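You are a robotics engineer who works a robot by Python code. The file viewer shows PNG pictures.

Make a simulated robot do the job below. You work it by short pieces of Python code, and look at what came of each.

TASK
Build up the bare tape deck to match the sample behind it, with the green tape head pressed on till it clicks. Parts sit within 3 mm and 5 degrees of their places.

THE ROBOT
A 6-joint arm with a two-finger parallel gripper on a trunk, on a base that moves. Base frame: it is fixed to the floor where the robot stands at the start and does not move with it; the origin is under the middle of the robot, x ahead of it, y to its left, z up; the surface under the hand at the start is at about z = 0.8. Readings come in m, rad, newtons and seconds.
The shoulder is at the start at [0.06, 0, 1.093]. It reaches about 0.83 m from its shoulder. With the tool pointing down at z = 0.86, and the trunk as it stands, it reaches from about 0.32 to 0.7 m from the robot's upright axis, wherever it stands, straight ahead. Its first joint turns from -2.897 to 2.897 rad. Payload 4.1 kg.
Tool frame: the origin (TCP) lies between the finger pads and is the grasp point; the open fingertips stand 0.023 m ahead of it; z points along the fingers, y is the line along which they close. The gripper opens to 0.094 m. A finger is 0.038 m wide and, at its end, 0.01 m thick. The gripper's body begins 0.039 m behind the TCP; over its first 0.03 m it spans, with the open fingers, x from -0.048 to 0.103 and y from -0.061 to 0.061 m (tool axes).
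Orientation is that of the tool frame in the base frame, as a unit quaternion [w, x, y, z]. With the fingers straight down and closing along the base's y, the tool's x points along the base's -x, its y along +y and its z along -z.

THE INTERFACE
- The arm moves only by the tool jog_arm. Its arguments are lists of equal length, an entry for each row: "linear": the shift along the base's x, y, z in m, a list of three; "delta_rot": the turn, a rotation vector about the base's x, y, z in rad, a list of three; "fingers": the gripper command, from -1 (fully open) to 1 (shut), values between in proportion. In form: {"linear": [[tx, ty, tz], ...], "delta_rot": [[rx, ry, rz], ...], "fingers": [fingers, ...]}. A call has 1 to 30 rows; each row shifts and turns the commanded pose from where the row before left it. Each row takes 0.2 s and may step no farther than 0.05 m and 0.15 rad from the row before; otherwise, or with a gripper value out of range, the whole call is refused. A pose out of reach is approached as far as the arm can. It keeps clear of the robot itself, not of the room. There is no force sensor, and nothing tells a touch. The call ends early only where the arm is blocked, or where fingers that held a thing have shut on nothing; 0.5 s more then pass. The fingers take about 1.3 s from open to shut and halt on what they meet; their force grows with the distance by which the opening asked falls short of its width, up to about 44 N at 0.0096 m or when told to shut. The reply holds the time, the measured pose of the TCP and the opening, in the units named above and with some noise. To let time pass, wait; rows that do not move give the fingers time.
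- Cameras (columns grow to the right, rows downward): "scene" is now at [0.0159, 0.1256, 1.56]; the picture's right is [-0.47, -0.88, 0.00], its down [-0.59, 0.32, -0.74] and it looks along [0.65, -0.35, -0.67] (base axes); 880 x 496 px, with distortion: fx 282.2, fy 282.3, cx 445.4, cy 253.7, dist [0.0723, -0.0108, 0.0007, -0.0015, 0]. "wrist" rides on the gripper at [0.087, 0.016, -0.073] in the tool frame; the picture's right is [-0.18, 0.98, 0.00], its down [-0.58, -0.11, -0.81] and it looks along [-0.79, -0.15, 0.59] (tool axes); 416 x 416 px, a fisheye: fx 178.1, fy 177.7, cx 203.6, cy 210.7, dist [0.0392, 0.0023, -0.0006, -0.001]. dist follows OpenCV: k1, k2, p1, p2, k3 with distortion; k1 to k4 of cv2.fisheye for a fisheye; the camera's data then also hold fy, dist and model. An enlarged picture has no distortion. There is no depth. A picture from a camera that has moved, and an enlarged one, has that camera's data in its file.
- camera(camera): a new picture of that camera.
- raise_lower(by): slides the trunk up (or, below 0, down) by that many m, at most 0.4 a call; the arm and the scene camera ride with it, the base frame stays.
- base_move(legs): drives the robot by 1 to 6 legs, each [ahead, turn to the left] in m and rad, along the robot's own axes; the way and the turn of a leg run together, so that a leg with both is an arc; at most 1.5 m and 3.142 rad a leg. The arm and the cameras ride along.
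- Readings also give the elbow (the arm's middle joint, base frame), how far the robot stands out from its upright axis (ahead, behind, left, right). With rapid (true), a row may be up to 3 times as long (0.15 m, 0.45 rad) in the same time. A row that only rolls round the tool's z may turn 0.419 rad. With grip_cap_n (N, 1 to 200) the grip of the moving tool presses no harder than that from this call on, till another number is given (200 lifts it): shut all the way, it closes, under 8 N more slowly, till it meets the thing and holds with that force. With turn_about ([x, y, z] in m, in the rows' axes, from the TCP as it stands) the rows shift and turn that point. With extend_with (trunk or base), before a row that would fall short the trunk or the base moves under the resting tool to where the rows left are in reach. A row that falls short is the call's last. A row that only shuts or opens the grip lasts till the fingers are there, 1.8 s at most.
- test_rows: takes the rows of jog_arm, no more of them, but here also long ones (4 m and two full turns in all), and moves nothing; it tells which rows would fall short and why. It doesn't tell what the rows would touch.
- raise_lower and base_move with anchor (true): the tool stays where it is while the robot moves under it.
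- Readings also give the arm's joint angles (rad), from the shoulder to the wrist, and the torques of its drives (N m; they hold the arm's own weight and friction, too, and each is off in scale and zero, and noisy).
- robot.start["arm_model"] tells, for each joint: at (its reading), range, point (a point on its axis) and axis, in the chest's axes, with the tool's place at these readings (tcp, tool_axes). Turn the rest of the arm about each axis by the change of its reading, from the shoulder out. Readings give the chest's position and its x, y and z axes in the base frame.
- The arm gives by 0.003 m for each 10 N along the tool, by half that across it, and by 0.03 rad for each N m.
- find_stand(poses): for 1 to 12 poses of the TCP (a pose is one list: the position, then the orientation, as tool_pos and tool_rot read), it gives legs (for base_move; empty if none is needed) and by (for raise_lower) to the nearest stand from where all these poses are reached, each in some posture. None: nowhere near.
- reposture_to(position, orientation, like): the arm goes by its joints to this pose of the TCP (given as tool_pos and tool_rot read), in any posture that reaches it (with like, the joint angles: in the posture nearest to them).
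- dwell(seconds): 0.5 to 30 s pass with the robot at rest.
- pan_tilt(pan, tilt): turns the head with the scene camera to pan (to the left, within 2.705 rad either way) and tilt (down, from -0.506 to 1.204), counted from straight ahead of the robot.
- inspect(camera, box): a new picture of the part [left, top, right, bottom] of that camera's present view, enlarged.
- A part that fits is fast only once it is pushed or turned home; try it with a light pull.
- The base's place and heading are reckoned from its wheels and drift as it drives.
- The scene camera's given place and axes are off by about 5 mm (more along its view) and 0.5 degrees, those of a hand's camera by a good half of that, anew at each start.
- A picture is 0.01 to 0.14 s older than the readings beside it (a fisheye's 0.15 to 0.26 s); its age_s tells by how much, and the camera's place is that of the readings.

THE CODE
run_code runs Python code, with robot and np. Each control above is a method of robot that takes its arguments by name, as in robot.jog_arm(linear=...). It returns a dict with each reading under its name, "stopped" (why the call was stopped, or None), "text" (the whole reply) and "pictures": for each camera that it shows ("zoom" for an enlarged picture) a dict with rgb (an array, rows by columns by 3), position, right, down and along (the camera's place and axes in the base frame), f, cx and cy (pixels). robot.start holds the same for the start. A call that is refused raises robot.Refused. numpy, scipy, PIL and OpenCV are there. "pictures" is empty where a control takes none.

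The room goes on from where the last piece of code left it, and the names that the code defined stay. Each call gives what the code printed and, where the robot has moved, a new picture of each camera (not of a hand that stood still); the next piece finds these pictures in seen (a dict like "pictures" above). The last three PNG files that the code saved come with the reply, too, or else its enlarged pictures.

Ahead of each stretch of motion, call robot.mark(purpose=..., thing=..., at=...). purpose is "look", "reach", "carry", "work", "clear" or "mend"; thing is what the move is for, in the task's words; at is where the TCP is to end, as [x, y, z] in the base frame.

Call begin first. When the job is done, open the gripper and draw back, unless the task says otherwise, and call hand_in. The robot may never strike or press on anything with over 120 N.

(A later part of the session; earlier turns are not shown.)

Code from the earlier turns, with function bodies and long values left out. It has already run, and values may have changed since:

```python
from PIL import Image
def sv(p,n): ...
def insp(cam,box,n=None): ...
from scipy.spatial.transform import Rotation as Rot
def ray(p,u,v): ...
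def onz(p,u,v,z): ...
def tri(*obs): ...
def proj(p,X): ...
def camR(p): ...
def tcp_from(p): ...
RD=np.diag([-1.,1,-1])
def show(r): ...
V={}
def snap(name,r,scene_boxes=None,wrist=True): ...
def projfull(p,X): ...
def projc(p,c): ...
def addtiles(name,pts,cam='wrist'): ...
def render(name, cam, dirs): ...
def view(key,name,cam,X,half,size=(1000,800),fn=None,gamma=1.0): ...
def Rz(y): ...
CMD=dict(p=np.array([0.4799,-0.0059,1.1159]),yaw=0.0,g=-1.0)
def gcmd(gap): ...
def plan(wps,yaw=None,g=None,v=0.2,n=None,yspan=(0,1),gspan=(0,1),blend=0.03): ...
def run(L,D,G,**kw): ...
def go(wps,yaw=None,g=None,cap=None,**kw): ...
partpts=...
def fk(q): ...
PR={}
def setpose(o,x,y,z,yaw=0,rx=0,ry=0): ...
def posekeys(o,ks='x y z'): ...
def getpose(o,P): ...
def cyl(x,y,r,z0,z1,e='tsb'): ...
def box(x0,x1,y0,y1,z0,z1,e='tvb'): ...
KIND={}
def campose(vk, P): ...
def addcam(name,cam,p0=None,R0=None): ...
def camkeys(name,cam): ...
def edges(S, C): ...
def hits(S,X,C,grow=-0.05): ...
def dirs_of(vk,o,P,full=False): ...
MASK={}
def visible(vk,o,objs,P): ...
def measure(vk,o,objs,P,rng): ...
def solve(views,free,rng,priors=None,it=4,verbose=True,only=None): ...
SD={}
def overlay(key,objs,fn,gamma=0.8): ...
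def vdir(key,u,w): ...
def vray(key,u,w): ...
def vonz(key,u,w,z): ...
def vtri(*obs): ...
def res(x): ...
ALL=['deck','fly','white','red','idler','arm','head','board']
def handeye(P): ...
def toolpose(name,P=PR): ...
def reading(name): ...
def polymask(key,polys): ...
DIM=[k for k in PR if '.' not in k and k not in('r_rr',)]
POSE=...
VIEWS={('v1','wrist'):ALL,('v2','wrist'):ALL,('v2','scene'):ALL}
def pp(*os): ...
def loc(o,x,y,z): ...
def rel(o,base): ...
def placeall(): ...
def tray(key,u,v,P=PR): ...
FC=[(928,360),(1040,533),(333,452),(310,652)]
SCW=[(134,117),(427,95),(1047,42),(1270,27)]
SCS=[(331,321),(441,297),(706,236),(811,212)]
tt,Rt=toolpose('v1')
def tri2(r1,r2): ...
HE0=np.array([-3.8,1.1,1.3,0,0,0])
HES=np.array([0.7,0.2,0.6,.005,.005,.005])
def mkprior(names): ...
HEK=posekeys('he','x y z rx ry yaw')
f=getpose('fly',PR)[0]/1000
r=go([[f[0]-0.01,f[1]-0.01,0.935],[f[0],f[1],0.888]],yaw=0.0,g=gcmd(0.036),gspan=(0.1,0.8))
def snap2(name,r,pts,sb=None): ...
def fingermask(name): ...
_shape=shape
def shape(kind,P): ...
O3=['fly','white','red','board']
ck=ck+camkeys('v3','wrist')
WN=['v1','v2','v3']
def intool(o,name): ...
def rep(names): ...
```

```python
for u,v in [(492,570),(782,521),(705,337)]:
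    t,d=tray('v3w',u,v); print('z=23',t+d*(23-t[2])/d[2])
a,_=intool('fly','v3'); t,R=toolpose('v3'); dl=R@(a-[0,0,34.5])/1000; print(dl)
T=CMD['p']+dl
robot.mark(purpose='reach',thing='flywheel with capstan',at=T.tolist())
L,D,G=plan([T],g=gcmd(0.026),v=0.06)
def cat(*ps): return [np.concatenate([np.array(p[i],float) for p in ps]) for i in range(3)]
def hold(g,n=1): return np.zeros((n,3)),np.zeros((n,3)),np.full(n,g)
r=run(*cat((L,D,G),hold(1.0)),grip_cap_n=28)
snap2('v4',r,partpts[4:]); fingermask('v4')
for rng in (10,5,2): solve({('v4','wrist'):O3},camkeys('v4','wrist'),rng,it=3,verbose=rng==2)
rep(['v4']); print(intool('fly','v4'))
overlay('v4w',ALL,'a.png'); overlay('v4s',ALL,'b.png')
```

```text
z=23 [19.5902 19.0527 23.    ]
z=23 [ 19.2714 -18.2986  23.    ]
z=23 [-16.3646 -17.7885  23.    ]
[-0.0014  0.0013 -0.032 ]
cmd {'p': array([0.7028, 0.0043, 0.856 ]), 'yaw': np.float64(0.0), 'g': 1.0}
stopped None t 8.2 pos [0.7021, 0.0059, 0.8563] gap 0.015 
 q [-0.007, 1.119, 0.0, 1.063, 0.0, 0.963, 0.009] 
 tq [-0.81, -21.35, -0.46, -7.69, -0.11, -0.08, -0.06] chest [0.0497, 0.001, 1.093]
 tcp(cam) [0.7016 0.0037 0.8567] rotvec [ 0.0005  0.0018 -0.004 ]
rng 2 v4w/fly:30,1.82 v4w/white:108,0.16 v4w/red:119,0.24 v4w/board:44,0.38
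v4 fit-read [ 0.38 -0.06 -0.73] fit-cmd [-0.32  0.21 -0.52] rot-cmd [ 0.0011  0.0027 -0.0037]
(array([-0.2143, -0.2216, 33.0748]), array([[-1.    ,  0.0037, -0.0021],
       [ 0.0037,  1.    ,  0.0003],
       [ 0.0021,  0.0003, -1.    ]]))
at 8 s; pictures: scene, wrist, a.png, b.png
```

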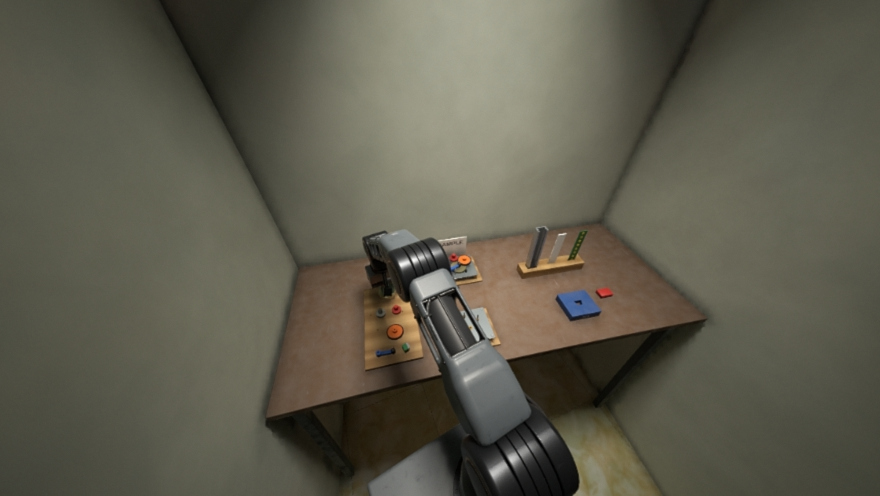

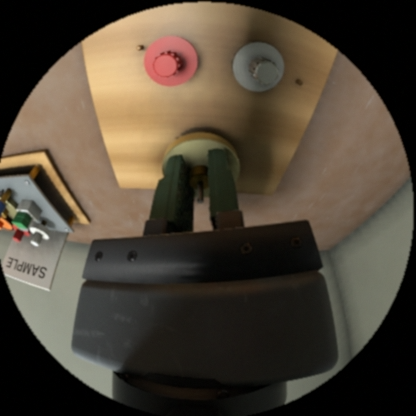

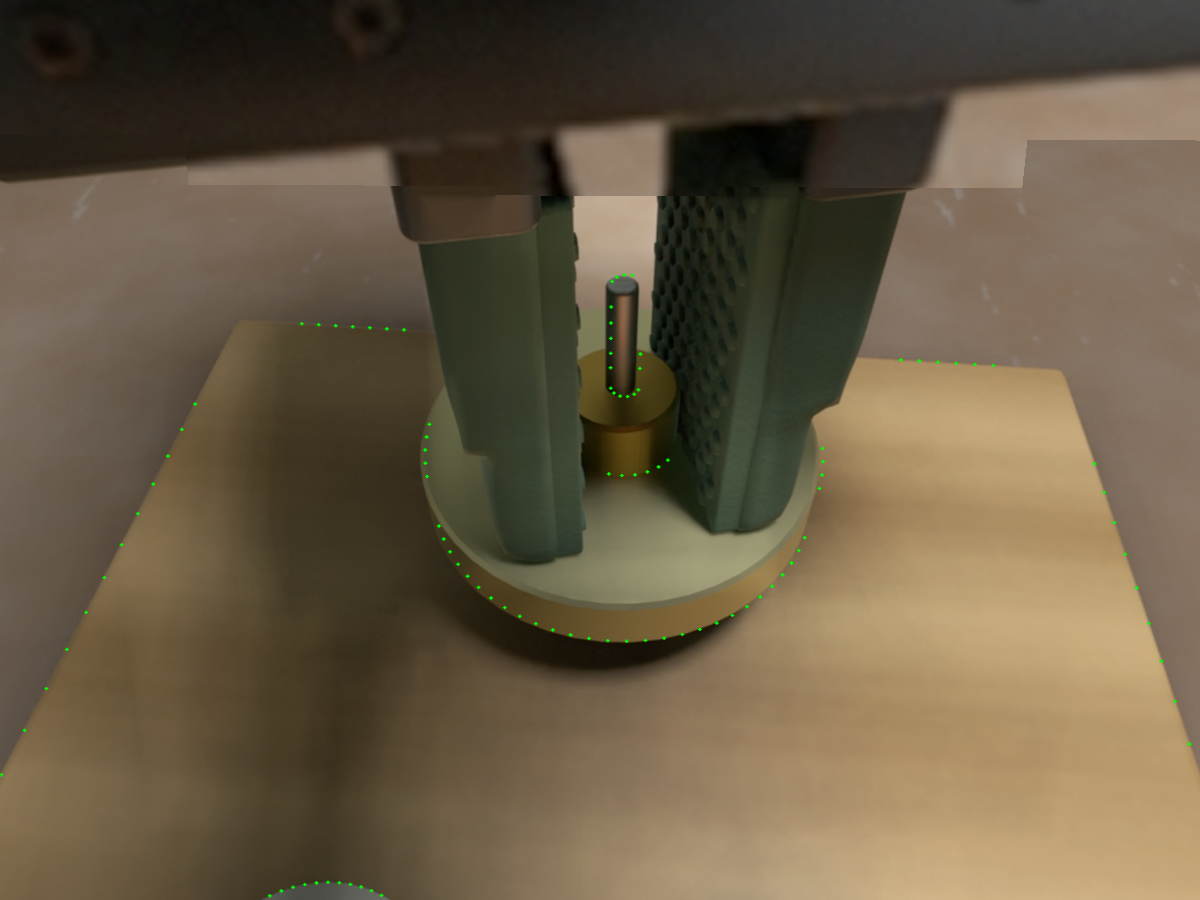

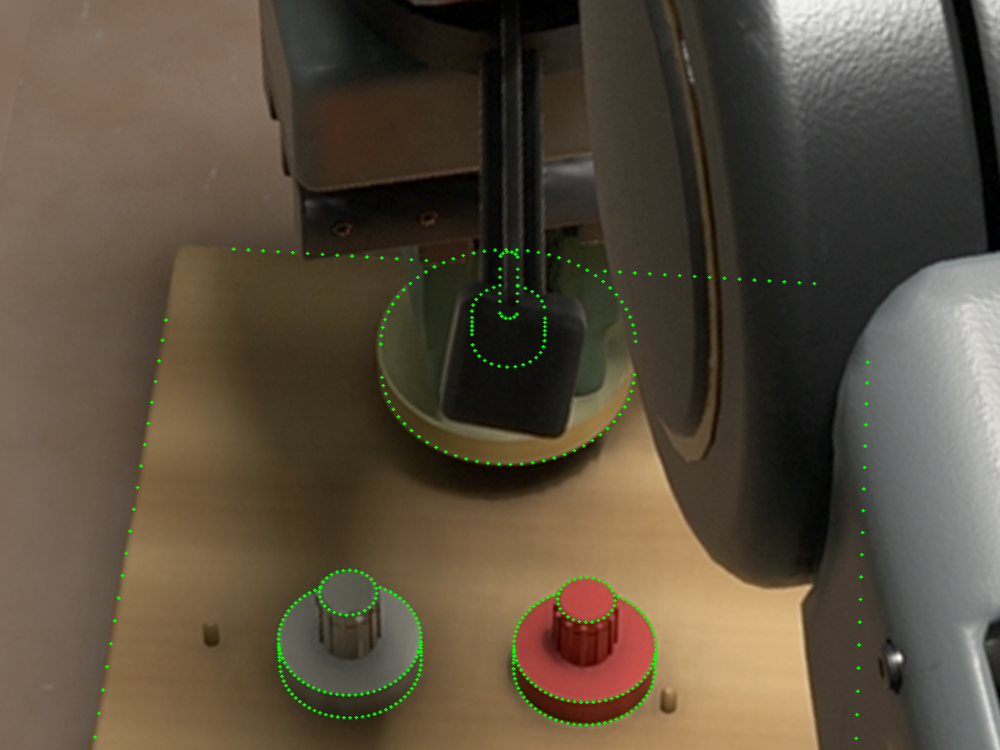

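```python
def clone(o,n):
    KIND[n]=KIND[o]
    for k in 'x y z yaw rx ry'.split(): PR[n+'.'+k]=PR[o+'.'+k]
def set_from(o,t,R):
    y=np.arctan2(R[1,0],R[0,0]); rv=Rot.from_matrix(R@Rz(-y)).as_rotvec(); setpose(o,*t,y,rv[0],rv[1])
def fingermask(name,m=0.9):
    g=V[name]['r']['finger_gap']*500+0.7; t,R=handeye(PR)
    S=[box(-19.5,20,g-m,g+10.5,0,23.5),box(-19.5,20,-g-10.5,-g+m,0,23.5),box(-19.5,20,g-m,g+15,-45,3),box(-19.5,20,-g-15,-g+m,-45,3),box(-27,27,-62,62,-100,-37)]
    MASK[(name,'wrist')]=lambda d,o: ~hits(S,t+400*(d@R.T),t,0).any(0)
HE0[1]=0.75; PR['he.y']=0.75; fingermask('v4')
clone('fly','fly4'); O4=['fly4','white','red','board']
for rng in (6,3,2): solve({('v4','wrist'):O4},camkeys('v4','wrist')+posekeys('fly4','x y z rx ry'),rng,it=3,verbose=rng==2)
pp('fly','fly4'); print([round(SD[k],4) for k in posekeys('fly4','x y z rx ry')]); HELD=intool('fly4','v4'); print(HELD); rep(['v4'])
yw=PR['deck.yaw']-np.radians(32)
def tcp_for(X,yaw,held): return (np.array(X)-Rz(yaw)@RD@held)/1000
T=tcp_for(loc('deck',PR['Bx'],PR['By'],30),yw,HELD[0]); print(T)
robot.mark(purpose='carry',thing='flywheel with capstan to its bearing',at=(T-[0,0,0.029]).tolist())
p=CMD['p'].copy()
r=go([[p[0],p[1],0.935],[T[0],T[1],0.945],T],yaw=yw,yspan=(0.15,0.8),v=0.17,blend=0.025)
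snap2('v5',r,[]); fingermask('v5')
clone('fly','fly5'); t,R=toolpose('v5'); set_from('fly5',t+R@HELD[0],R@HELD[1])
overlay('v5w',['deck','fly5'],'a.png'); overlay('v5s',['deck','fly5'],'b.png')
```

```text
rng 2 v4w/fly4:64,0.20 v4w/white:107,0.15 v4w/red:119,0.21 v4w/board:43,0.33
fly [702.63   4.34 822.44] [0.     0.0008 0.0048]
fly4 [702.65   5.   822.44] [0.     0.0001 0.002 ]
[np.float64(0.0795), np.float64(0.065), np.float64(0.2077), np.float64(0.0033), np.float64(0.0076)]
(array([-0.2124,  0.0477, 33.0563]), array([[-1.    ,  0.0034,  0.0012],
       [ 0.0034,  1.    ,  0.0003],
       [-0.0012,  0.0003, -1.    ]]))
v4 fit-read [ 0.42  0.36 -0.75] fit-cmd [-0.29  0.63 -0.54] rot-cmd [ 0.0004  0.0032 -0.0034]
[ 0.4508 -0.1646  0.8916]
cmd {'p': array([ 0.4508, -0.1646,  0.8916]), 'yaw': np.float64(-0.8266299702070959), 'g': 1.0}
stopped None t 12.5 pos [0.4486, -0.1644, 0.8926] gap 0.0149 
 q [0.45, 0.51, 0.0, 2.129, -0.002, 0.503, 0.38] 
 tq [-1.01, -14.03, -0.09, -5.55, -0.11, -0.05, -0.1] chest [0.0497, 0.0009, 1.093]
 tcp(cam) [ 0.4495 -0.1637  0.893 ] rotvec [-0.0004 -0.0022 -0.8303]
at 12 s; pictures: scene, wrist, a.png, b.png
```

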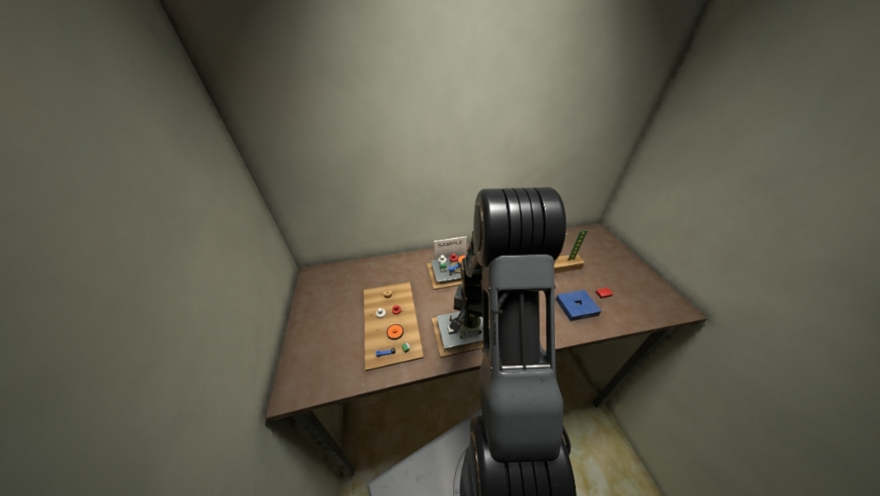

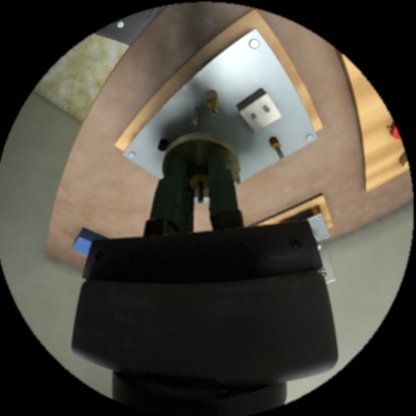

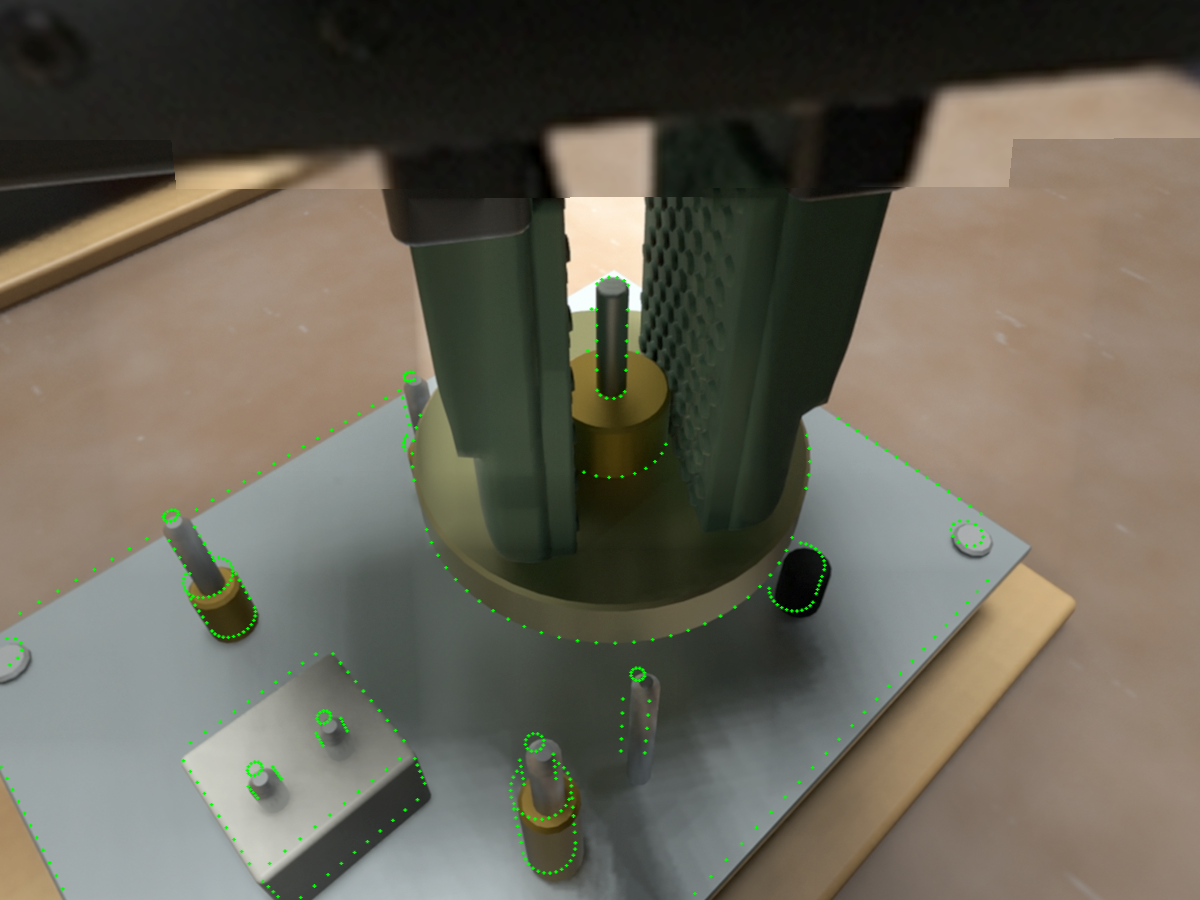

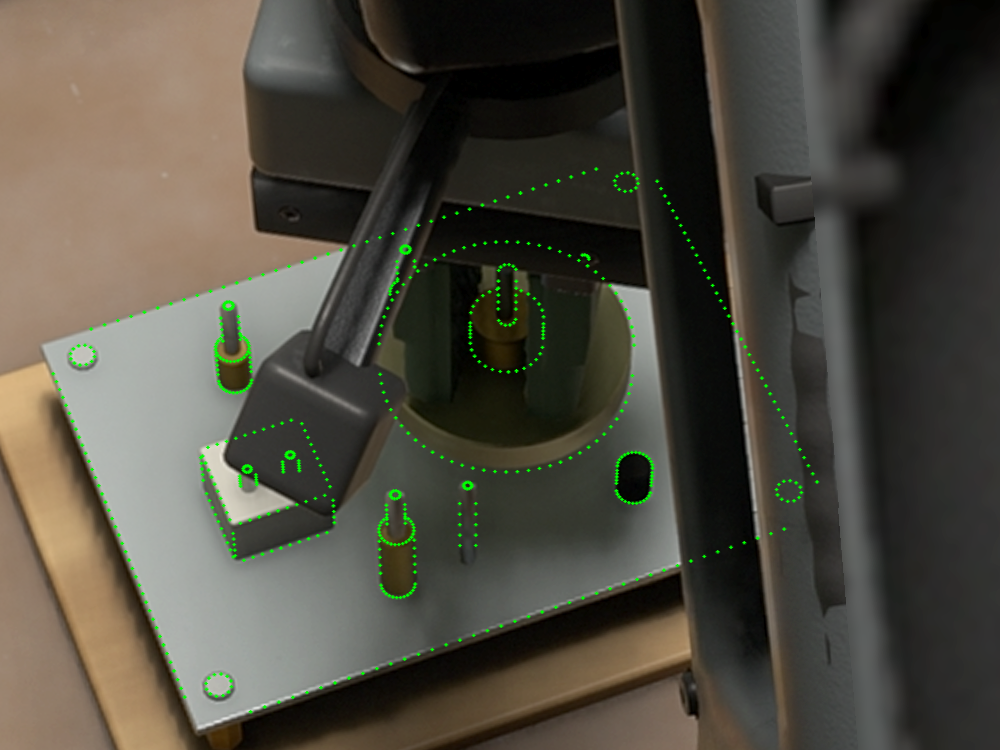

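```python
def locate(name,objs,only,rngs=(12,6,3,2)):
    for rng in rngs: solve({(name,'wrist'):objs},camkeys(name,'wrist'),rng,it=3,verbose=rng==rngs[-1],only=only)
def attach(o,name,held):
    t,R=toolpose(name); set_from(o,t+R@held[0],R@held[1])
locate('v5',['deck','fly5'],['deck']); attach('fly5','v5',HELD)
print('rigid',rel('fly5','deck')[0]-[PR['Bx'],PR['By'],0]); rep(['v5'])
VIEWS[('v4','wrist')]=O4; VIEWS[('v5','wrist')]=['deck','fly5']; ck=ck+camkeys('v4','wrist')+camkeys('v5','wrist'); WN+=['v4','v5']
POSE+=['fly.rx','fly.ry']+posekeys('fly4')+posekeys('fly5')
for rng in (3,2): solve(VIEWS,DIM+POSE+ck+HEK,rng,mkprior(WN),it=3,verbose=rng==2)
pp('deck','fly5','he'); rep(WN)
print('joint',rel('fly5','deck')[0]-[PR['Bx'],PR['By'],0],intool('fly5','v5')[0],intool('fly4','v4')[0])
print({k:round(float(PR[k]),2) for k in DIM})
overlay('v5w',['deck','fly5'],'a.png'); overlay('v5s',['deck','fly5'],'b.png')
view('t','v5','scene',[0.7026,0.004,0.815],0.04,size=(600,500),fn='c.png');
```

```text
rng 2 v5w/deck:437,0.30
rigid [ 0.1076 -0.0831 31.035 ]
v5 fit-read [ 1.36 -0.45 -0.09] fit-cmd [ 0.06 -0.06  1.03] rot-cmd [-0.0016 -0.0008 -0.0051]
rng 2 v1w/deck:702,0.16 v1w/fly:127,0.19 v1w/white:133,0.14 v1w/red:134,0.15 v1w/idler:197,0.08 v1w/arm:130,0.09 v1w/head:60,0.11 v1w/board:124,0.15 v2w/deck:597,0.20 v2w/fly:126,0.15 v2w/white:135,0.11 v2w/red:134,0.07 v2w/idler:198,0.08 v2w/board:73,0.34 v2s/deck:652,0.26 v2s/fly:127,0.17 v2s/white:135,0.12 v2s/red:136,0.12 v2s/idler:202,0.08 v2s/arm:131,0.08 v2s/head:69,0.18 v2s/board:149,0.12 v3w/fly:113,0.15 v3w/white:107,0.09 v3w/red:116,0.20 v3w/board:44,0.10 v4w/fly4:63,0.14 v4w/white:108,0.15 v4w/red:119,0.20 v4w/board:45,0.15 v5w/deck:433,0.15 v5w/fly5:64,0.16
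deck [ 462.71 -153.58  828.85] [-0.2697  0.      0.    ]
fly5 [ 450.43 -164.82  859.92] [-0.8284 -0.0026 -0.0014]
he [-3.62  0.83  1.3 ] [-0.0006 -0.0028  0.0002]
v1 fit-read [-0.71  0.01  0.16] fit-cmd [-0.75  0.21  0.48] rot-cmd [ 0.0005 -0.0003 -0.0011]
v2 fit-read [-0.33  0.69 -0.11] fit-cmd [0.28 1.32 0.8 ] rot-cmd [ 0.0018  0.0033 -0.0014]
v3 fit-read [ 0.08 -0.27  0.36] fit-cmd [-0.45  0.01  1.13] rot-cmd [ 0.0003  0.0025 -0.003 ]
v4 fit-read [ 0.07  0.01 -0.49] fit-cmd [-0.63  0.28 -0.28] rot-cmd [ 0.0002  0.003  -0.0033]
v5 fit-read [ 0.9  -0.43  0.07] fit-cmd [-0.41 -0.04  1.2 ] rot-cmd [-0.0014 -0.0004 -0.0046]
joint [ 0.0884 -0.1129 31.0662] [-0.1129 -0.0211 32.8805] [-0.0781  0.012  32.817 ]
{'dx': 54.57, 'dy': 75.47, 'sx': 46.91, 'sy': 67.92, 'sr': 2.84, 'sh': 2.07, 'br': 3.82, 'pr': 2.0, 'tr': 1.08, 'Lx': 29.14, 'Ly': 37.15, 'Lh': 12.52, 'Lt': 28.95, 'Mx': 29.16, 'My': -5.26, 'Mh': 12.3, 'Mt': 28.92, 'Rx': 10.7, 'Ry': -41.27, 'Rh': 11.96, 'Rt': 30.69, 'Ax': -35.86, 'Ay': 21.97, 'Ah': 22.35, 'At': 36.15, 'Sx': -35.81, 'Sy': 5.26, 'Sr': 1.82, 'Str': 0.87, 'St': 30.17, 'Bx': -8.93, 'By': -13.99, 'Br': 6.02, 'Bhr': 2.12, 'Bh': 0.68, 'kx0': -17.69, 'kx1': 3.83, 'ky0': 30.16, 'ky1': 53.72, 'kh': 15.37, 'Hx': -9.88, 'Hy': 41.94, 'Hd': 5.0, 'Hr': 1.8, 'Htr': 0.89, 'Ht': 23.03, 'Ox': -32.91, 'Oy': -35.95, 'Or': 3.93, 'O0': 0.85, 'Oh': 10.02, 'f_r': 27.92, 'f_h': 8.07, 'f_hr': 7.91, 'f_hh': 18.42, 'f_cr': 1.96, 'f_ch': 35.14, 'r_r': 14.99, 'r_h': 7.87, 'r_hr': 5.97, 'r_hh': 23.33, 'i_r': 24.93, 'i_h': 7.64, 'i_or': 22.02, 'i_oh': 7.83, 'i_hr': 6.95, 'i_hh': 16.73, 'i_br': 2.05, 'a_r': 6.98, 'a_h': 13.87, 'a_br': 2.05, 'a_L': 40.14, 'a_w': 4.8, 'a_z0': 0.1, 'a_z1': 8.54, 'a_rr': 6.43, 'a_r0': 0.5, 'a_r1': 11.32, 'a_pr': 1.69, 'a_ph': 13.27, 'h_x': 6.03, 'h_y': 9.88,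 'h_h': 15.64, 'bdx': 143.82, 'bdy': 79.5, 'f_h0': 9.06}
at 12 s; pictures: a.png, b.png, c.png
```

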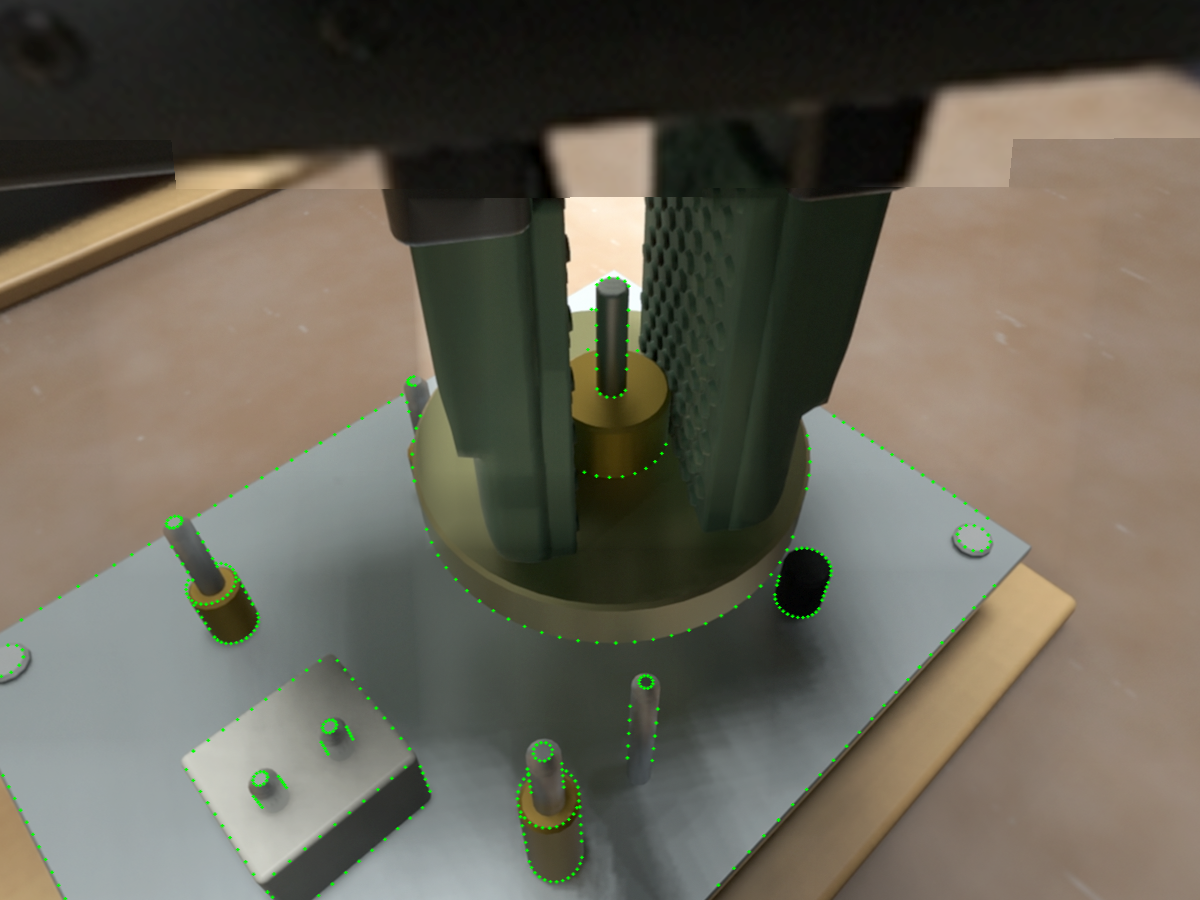

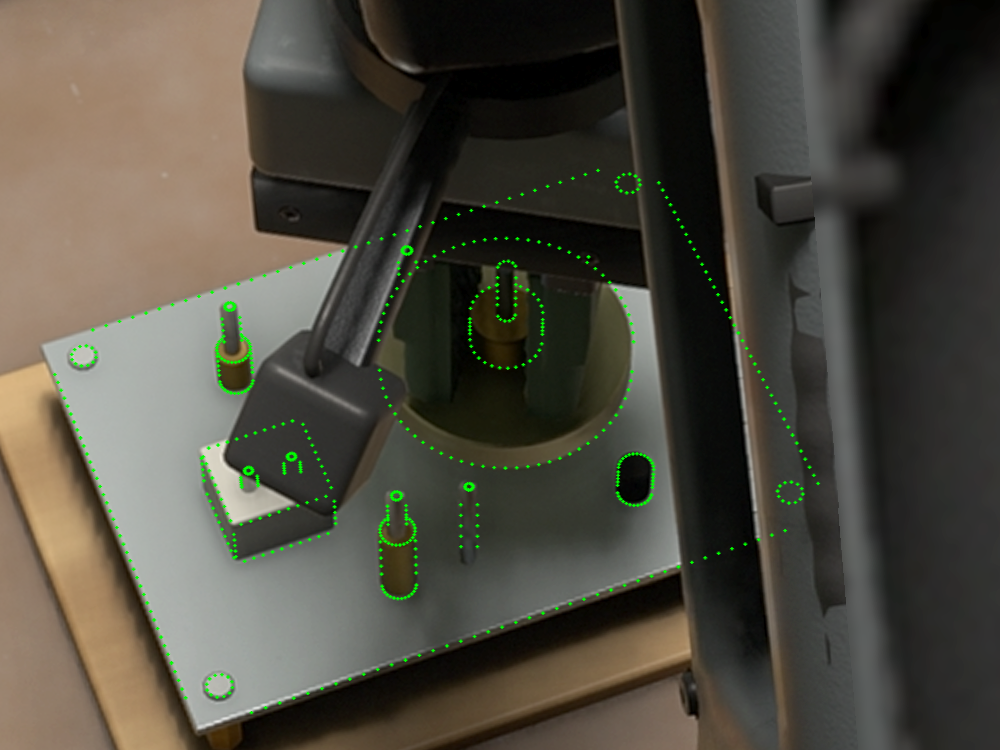

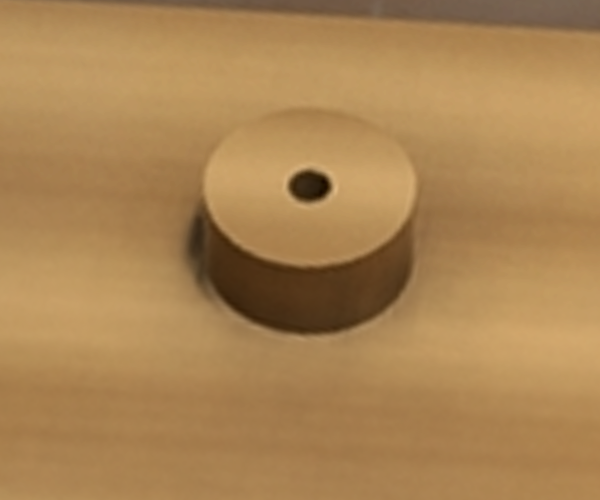

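```python
HELD=intool('fly5','v5')
def delta_to(o,X): return (np.array(X)-getpose(o,PR)[0])/1000
dl=delta_to('fly5',loc('deck',PR['Bx'],PR['By'],7.0)); print(dl)
r=go([CMD['p']+dl],v=0.03)
snap2('v6',r,[]); fingermask('v6'); clone('fly','fly6'); attach('fly6','v6',HELD)
locate('v6',['deck','fly6'],['deck']); attach('fly6','v6',HELD); rep(['v6'])
print('rigid',rel('fly6','deck')[0]-[PR['Bx'],PR['By'],0])
for rng in (4,2): solve({('v6','wrist'):['deck','fly6']},posekeys('fly6'),rng,only=['fly6'])
print('fit',rel('fly6','deck')[0]-[PR['Bx'],PR['By'],0])
overlay('v6w',['deck','fly6'],'a.png')
```

```text
[-0.0001  0.0001 -0.0241]
cmd {'p': array([ 0.4507, -0.1645,  0.8675]), 'yaw': np.float64(-0.8266299702070959), 'g': 1.0}
stopped None t 14.2 pos [0.4503, -0.1651, 0.8688] gap 0.0149 
 q [0.45, 0.579, 0.0, 2.119, -0.002, 0.443, 0.38] 
 tq [-0.85, -13.69, -0.58, -5.52, -0.1, -0.12, -0.05] chest [0.0497, 0.0009, 1.093]
 tcp(cam) [ 0.4498 -0.1641  0.8698] rotvec [-0.0012  0.0001 -0.8315]
rng 2 v6w/deck:432,0.21
v6 fit-read [ 0.03  0.09 -0.35] fit-cmd [-0.4  -0.08  1.12] rot-cmd [-0.0011  0.0005 -0.0038]
rigid [-0.0057 -0.0342  6.9229]
rng 4 v6w/fly6:62,0.16
rng 2 v6w/fly6:60,0.16
fit [-0.0365 -0.0172  6.9632]
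at 14 s; pictures: scene, wrist, a.png
```

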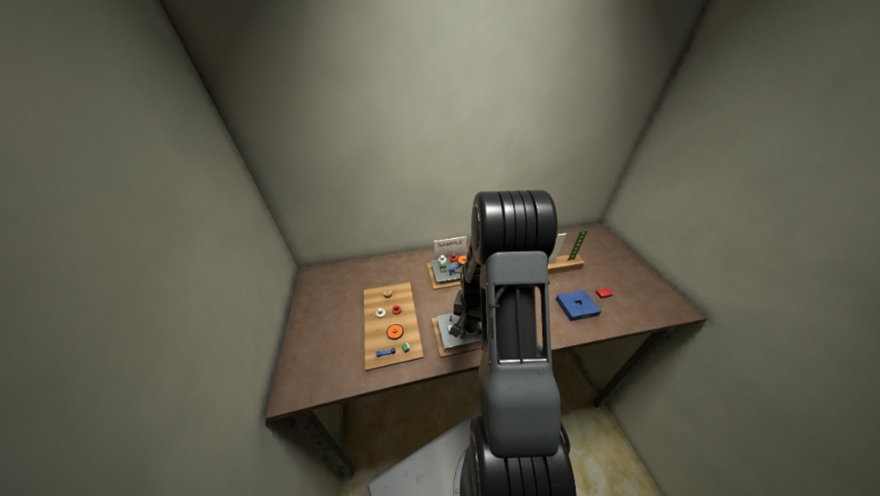

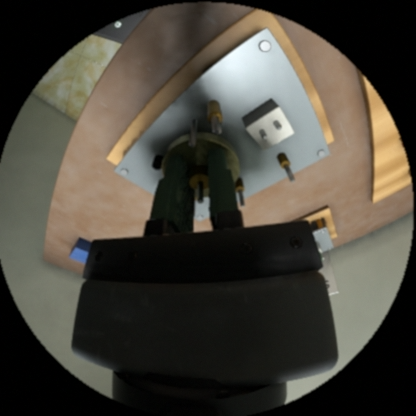

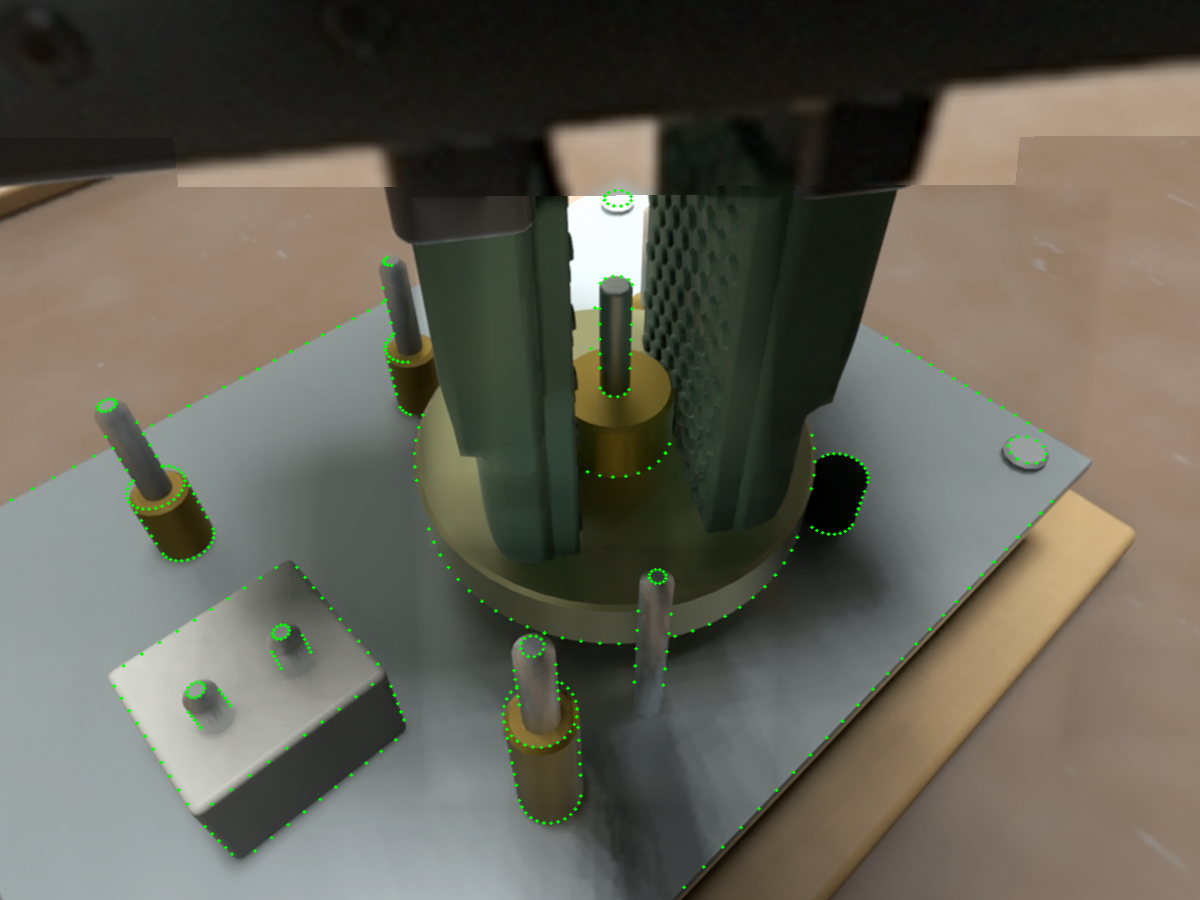

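```python
def check(name,r,kind_obj,others,held,ref,free='x y z',fn=None):
    snap2(name,r,[]); fingermask(name); o=kind_obj+'_'+name; clone(kind_obj,o); attach(o,name,held)
    locate(name,others+[o],others); attach(o,name,held); rep([name])
    a,b=rel(o,'deck'); print('rigid',a-[*ref,0],b)
    for rng in (5,3,2): solve({(name,'wrist'):others+[o]},posekeys(o,free),rng,only=[o],verbose=rng==2)
    a,b=rel(o,'deck'); print('fit',a-[*ref,0],b,'sd',np.array([SD[k] for k in posekeys(o,free)]),'intool',intool(o,name)[0])
    if fn: overlay(name+'w',others+[o],fn)
    return o,a-[*ref,0]
r=go([CMD['p']+[0,0,-0.0068]],v=0.02)
o,e=check('v7',r,'fly',['deck'],HELD,(PR['Bx'],PR['By']),fn='a.png')
if e[2]<1.8:
    clone(o,'dfly')
    p=CMD['p'].copy()
    robot.mark(purpose='clear',thing='flywheel with capstan',at=[p[0],p[1],0.915])
    f=getpose('red',PR)[0]/1000
    r=run(*hold(gcmd(0.024)))
    robot.mark(purpose='reach',thing='red reel',at=[f[0],f[1],f[2]+0.034])
    r=go([[p[0],p[1],0.928],[f[0],f[1],0.915],[f[0],f[1],0.872]],yaw=-0.27,yspan=(0.2,0.85),g=gcmd(0.034),gspan=(0.35,0.8),blend=0.025)
    snap2('v8',r,[]); fingermask('v8'); OB=['white','red','idler','arm','head','board']
    locate('v8',OB,OB); rep(['v8']); print(intool('red','v8')[0]); overlay('v8w',OB,'b.png')
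```

```text
cmd {'p': array([ 0.4507, -0.1645,  0.8607]), 'yaw': np.float64(-0.8266299702070959), 'g': 1.0}
stopped None t 15.0 pos [0.4504, -0.1647, 0.8623] gap 0.0149 
 q [0.45, 0.595, 0.0, 2.115, 0.0, 0.431, 0.38] 
 tq [-0.88, -12.11, -0.33, -4.87, -0.08, -0.27, -0.1] chest [0.0495, 0.001, 1.0931]
 tcp(cam) [ 0.4495 -0.1647  0.8636] rotvec [ 0.0008 -0.0004 -0.8314]
rng 2 v7w/deck:429,0.21
v7 fit-read [0.14 0.1  0.39] fit-cmd [-0.23 -0.14  2.62] rot-cmd [-0.0008  0.0011 -0.0038]
rigid [ 0.153  -0.0371  1.6217] [ -0.1003  -0.0562 -31.9665]
rng 2 v7w/fly_v7:55,0.16
fit [ 0.1513 -0.0436  1.6303] [ -0.1003  -0.0562 -31.9665] sd [0.0499 0.0805 0.116 ] intool [-0.1149 -0.0275 32.8719]
cmd {'p': array([ 0.4507, -0.1645,  0.8607]), 'yaw': np.float64(-0.8266299702070959), 'g': 0.4893617021276596}
stopped None t 16.0 pos [0.4504, -0.1647, 0.862] gap 0.024 
 q [0.45, 0.595, 0.0, 2.114, 0.0, 0.431, 0.379] 
 tq [-0.97, -11.91, 0.07, -4.49, -0.11, -0.09, -0.04] chest [0.0494, 0.0011, 1.093]
 tcp(cam) [ 0.4495 -0.1646  0.8633] rotvec [ 0.001  -0.0003 -0.8313]
cmd {'p': array([0.6281, 0.002 , 0.872 ]), 'yaw': np.float64(-0.27), 'g': 0.276595744680851}
stopped None t 19.2 pos [0.6268, 0.0021, 0.8717] gap 0.0349 
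 q [-0.002, 0.86, 0.0, 1.52, 0.007, 0.761, 0.264] 
 tq [-0.84, -19.02, -0.28, -6.83, -0.17, -0.08, -0.03] chest [0.0498, 0.001, 1.093]
 tcp(cam) [0.6262 0.0022 0.8732] rotvec [ 0.0045  0.0024 -0.2711]
rng 2 v8w/white:109,0.15 v8w/red:6,0.23 v8w/idler:126,0.40 v8w/board:69,0.25
v8 fit-read [ 0.75 -0.06 -0.65] fit-cmd [-0.04  0.03 -0.01] rot-cmd [0.0051 0.0016 0.0013]
[-0.2289 -0.3017 63.2664]
at 19 s; pictures: scene, wrist, a.png, b.png
```

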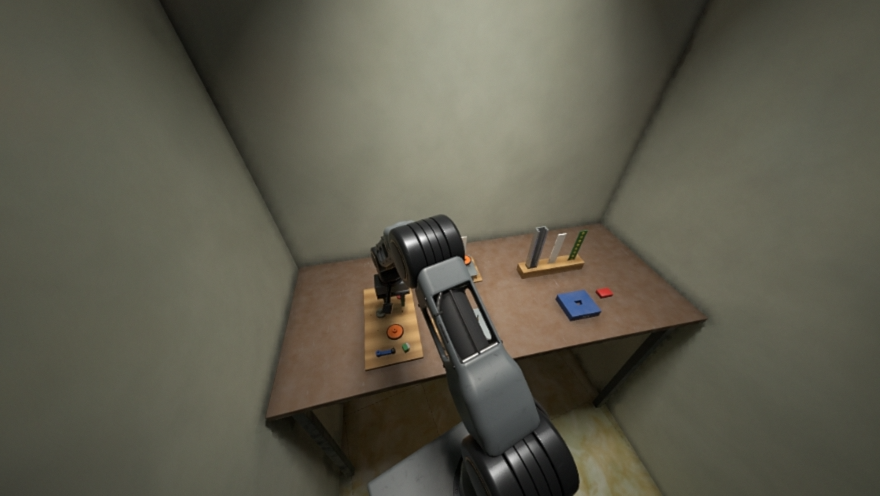

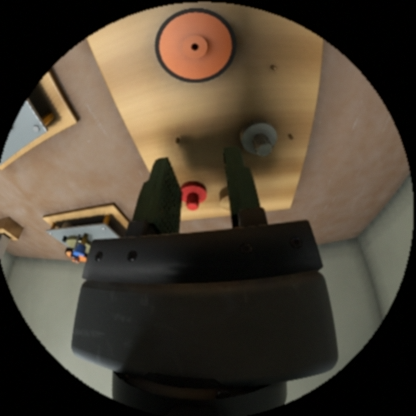

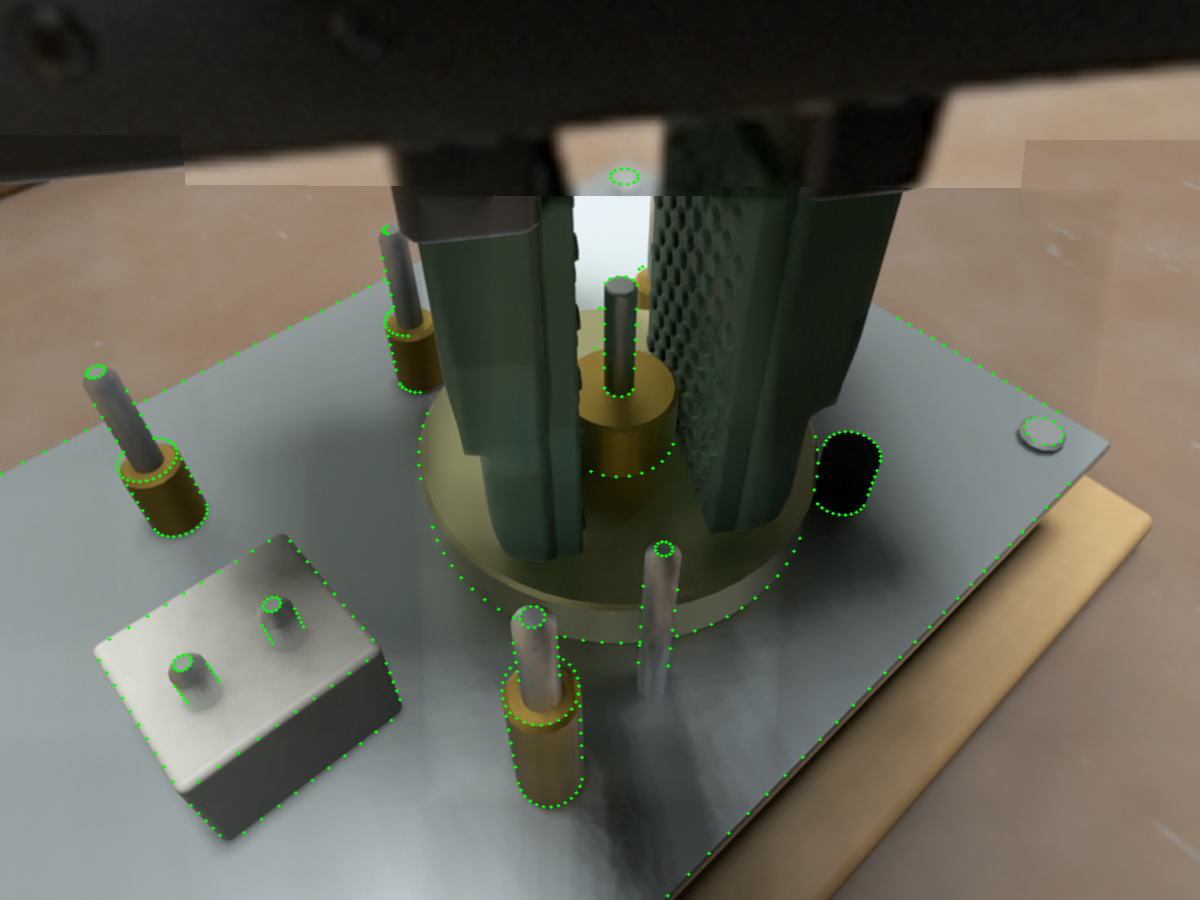

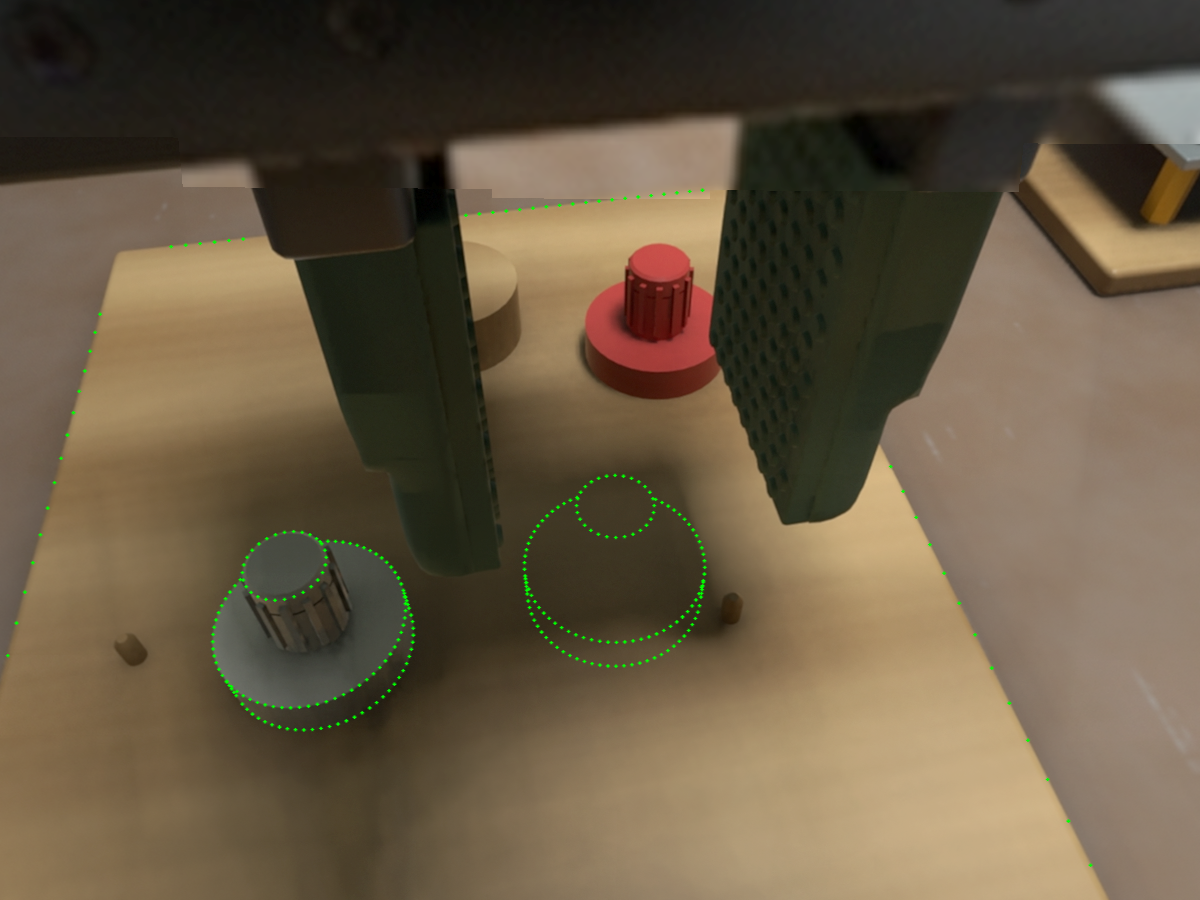

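```python
ims=[view('t',n,'scene',[0.61,0.02,0.815],0.10,size=(450,620))['rgb'] for n in ('v5','v7','v8')]
Image.fromarray(np.hstack(ims)).save('a.png')
old=getpose('red',PR)[0]; X=vonz('v8w',659,263,PR['red.z']+PR['r_hh']); print(old,X)
clone('red','red2'); PR['red2.x'],PR['red2.y']=X[:2]
OB=['white','red2','idler','arm','head','board']
for rng in (5,3,2): solve({('v8','wrist'):OB},posekeys('red2','x y'),rng,only=['red2'],verbose=rng==2)
pp('red2')
for rng in (3,2): solve({('v8','wrist'):OB},posekeys('red2','x y z'),rng,only=['red2'],verbose=rng==2)
pp('red2'); print(intool('red2','v8')[0])
overlay('v8w',OB,'b.png')
z=insp('wrist',[150,160,240,240],'c.png')
```

```text
[628.1143   1.9866 808.7233] [677.6803 -32.0454 832.0572]
rng 2 v8w/red2:101,0.27
red2 [678.01 -32.33 808.72] [0. 0. 0.]
rng 2 v8w/red2:101,0.12
red2 [678.56 -32.61 808.14] [0. 0. 0.]
[-58.0504 -20.2702  63.5935]
at 19 s; pictures: a.png, b.png, c.png
```

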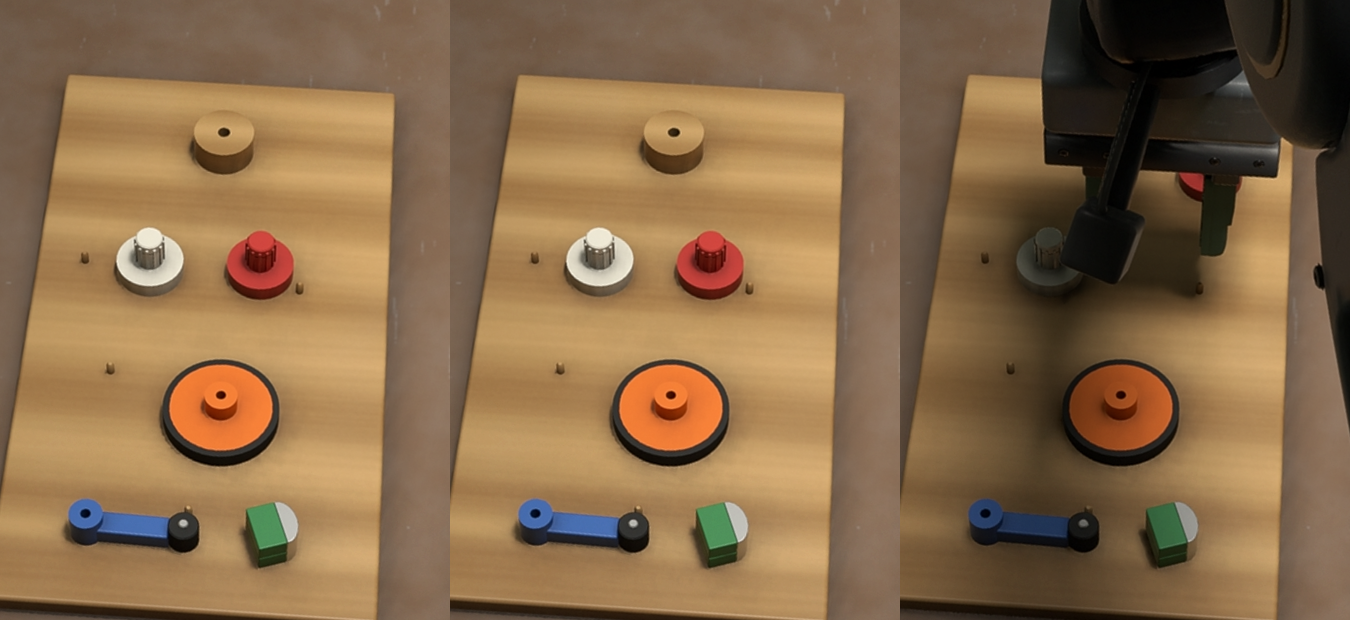

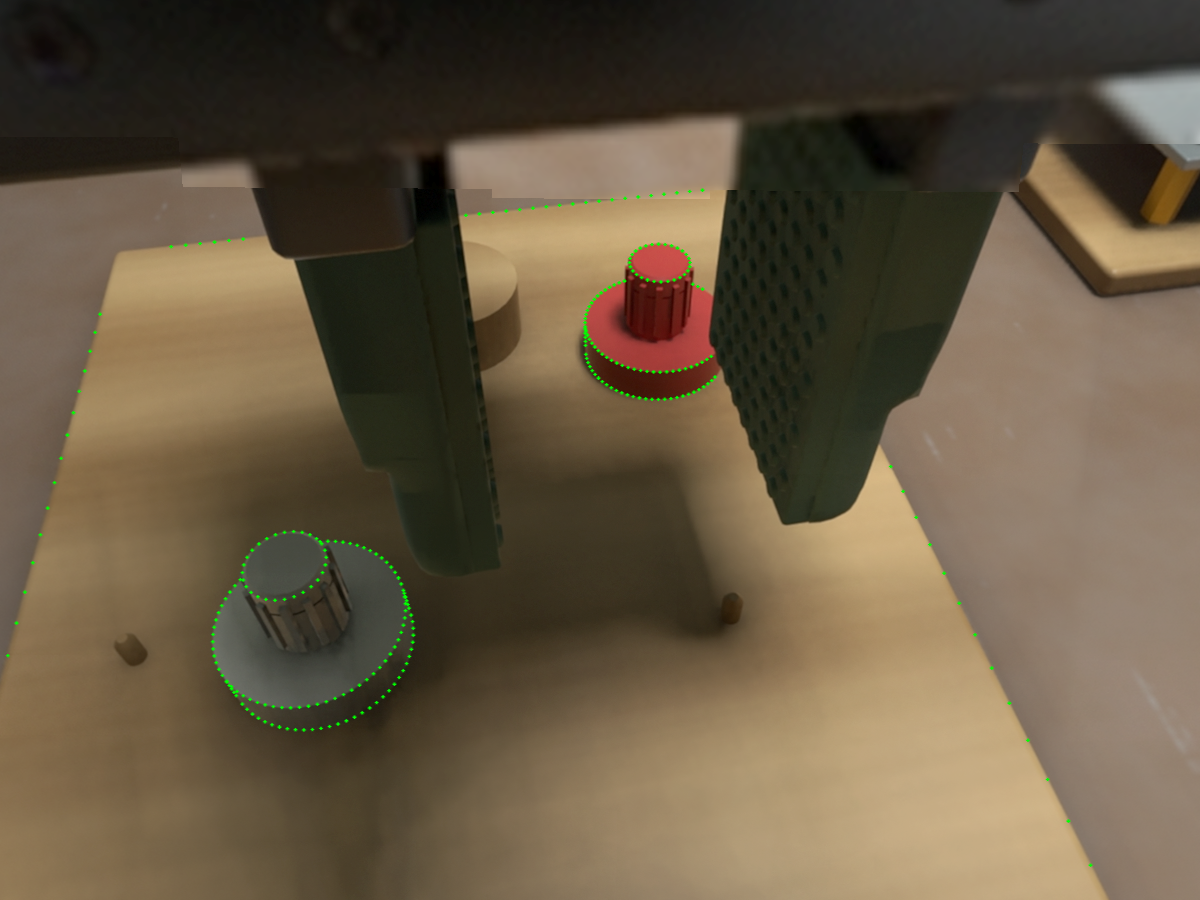

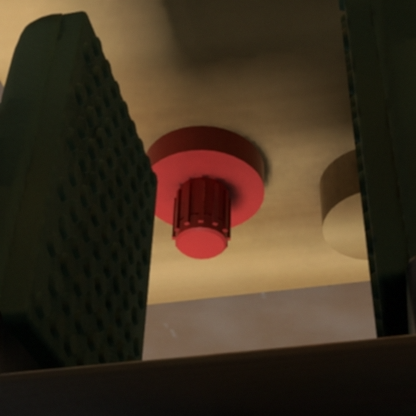

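```python
PR['red2.z']=808.6
for rng in (3,2): solve({('v8','wrist'):OB},posekeys('red2','x y'),rng,only=['red2'],verbose=False)
f=getpose('red2',PR)[0]/1000
robot.mark(purpose='reach',thing='red reel',at=[f[0],f[1],f[2]+0.034])
r=go([[f[0],f[1],0.872],[f[0],f[1],0.860]],g=gcmd(0.028),v=0.12,blend=0.015)
snap2('v9',r,[]); fingermask('v9')
for rng in (8,4,2): solve({('v9','wrist'):OB},camkeys('v9','wrist')+posekeys('red2','x y'),rng,verbose=rng==2)
rep(['v9']); pp('red2'); print(intool('red2','v9')[0]); overlay('v9w',OB,'a.png')
```

```text
cmd {'p': array([ 0.6781, -0.0324,  0.86  ]), 'yaw': np.float64(-0.27), 'g': 0.4042553191489362}
stopped None t 20.7 pos [0.6769, -0.0326, 0.8609] gap 0.0292 
 q [0.059, 1.021, 0.0, 1.241, 0.002, 0.874, 0.206] 
 tq [-1.04, -19.93, 0.0, -7.7, -0.14, -0.12, -0.01] chest [0.0497, 0.0009, 1.093]
 tcp(cam) [ 0.6748 -0.0327  0.8619] rotvec [ 0.0003 -0.0064 -0.2678]
rng 2 v9w/white:109,0.23 v9w/red2:90,0.11 v9w/board:60,0.17
v9 fit-read [ 0.83  0.42 -0.91] fit-cmd [-0.81 -0.05  0.37] rot-cmd [ 0.0016 -0.0037  0.0028]
red2 [678.23 -32.44 808.6 ] [0. 0. 0.]
[-0.7209  0.1067 51.7778]
at 21 s; pictures: scene, wrist, a.png
```

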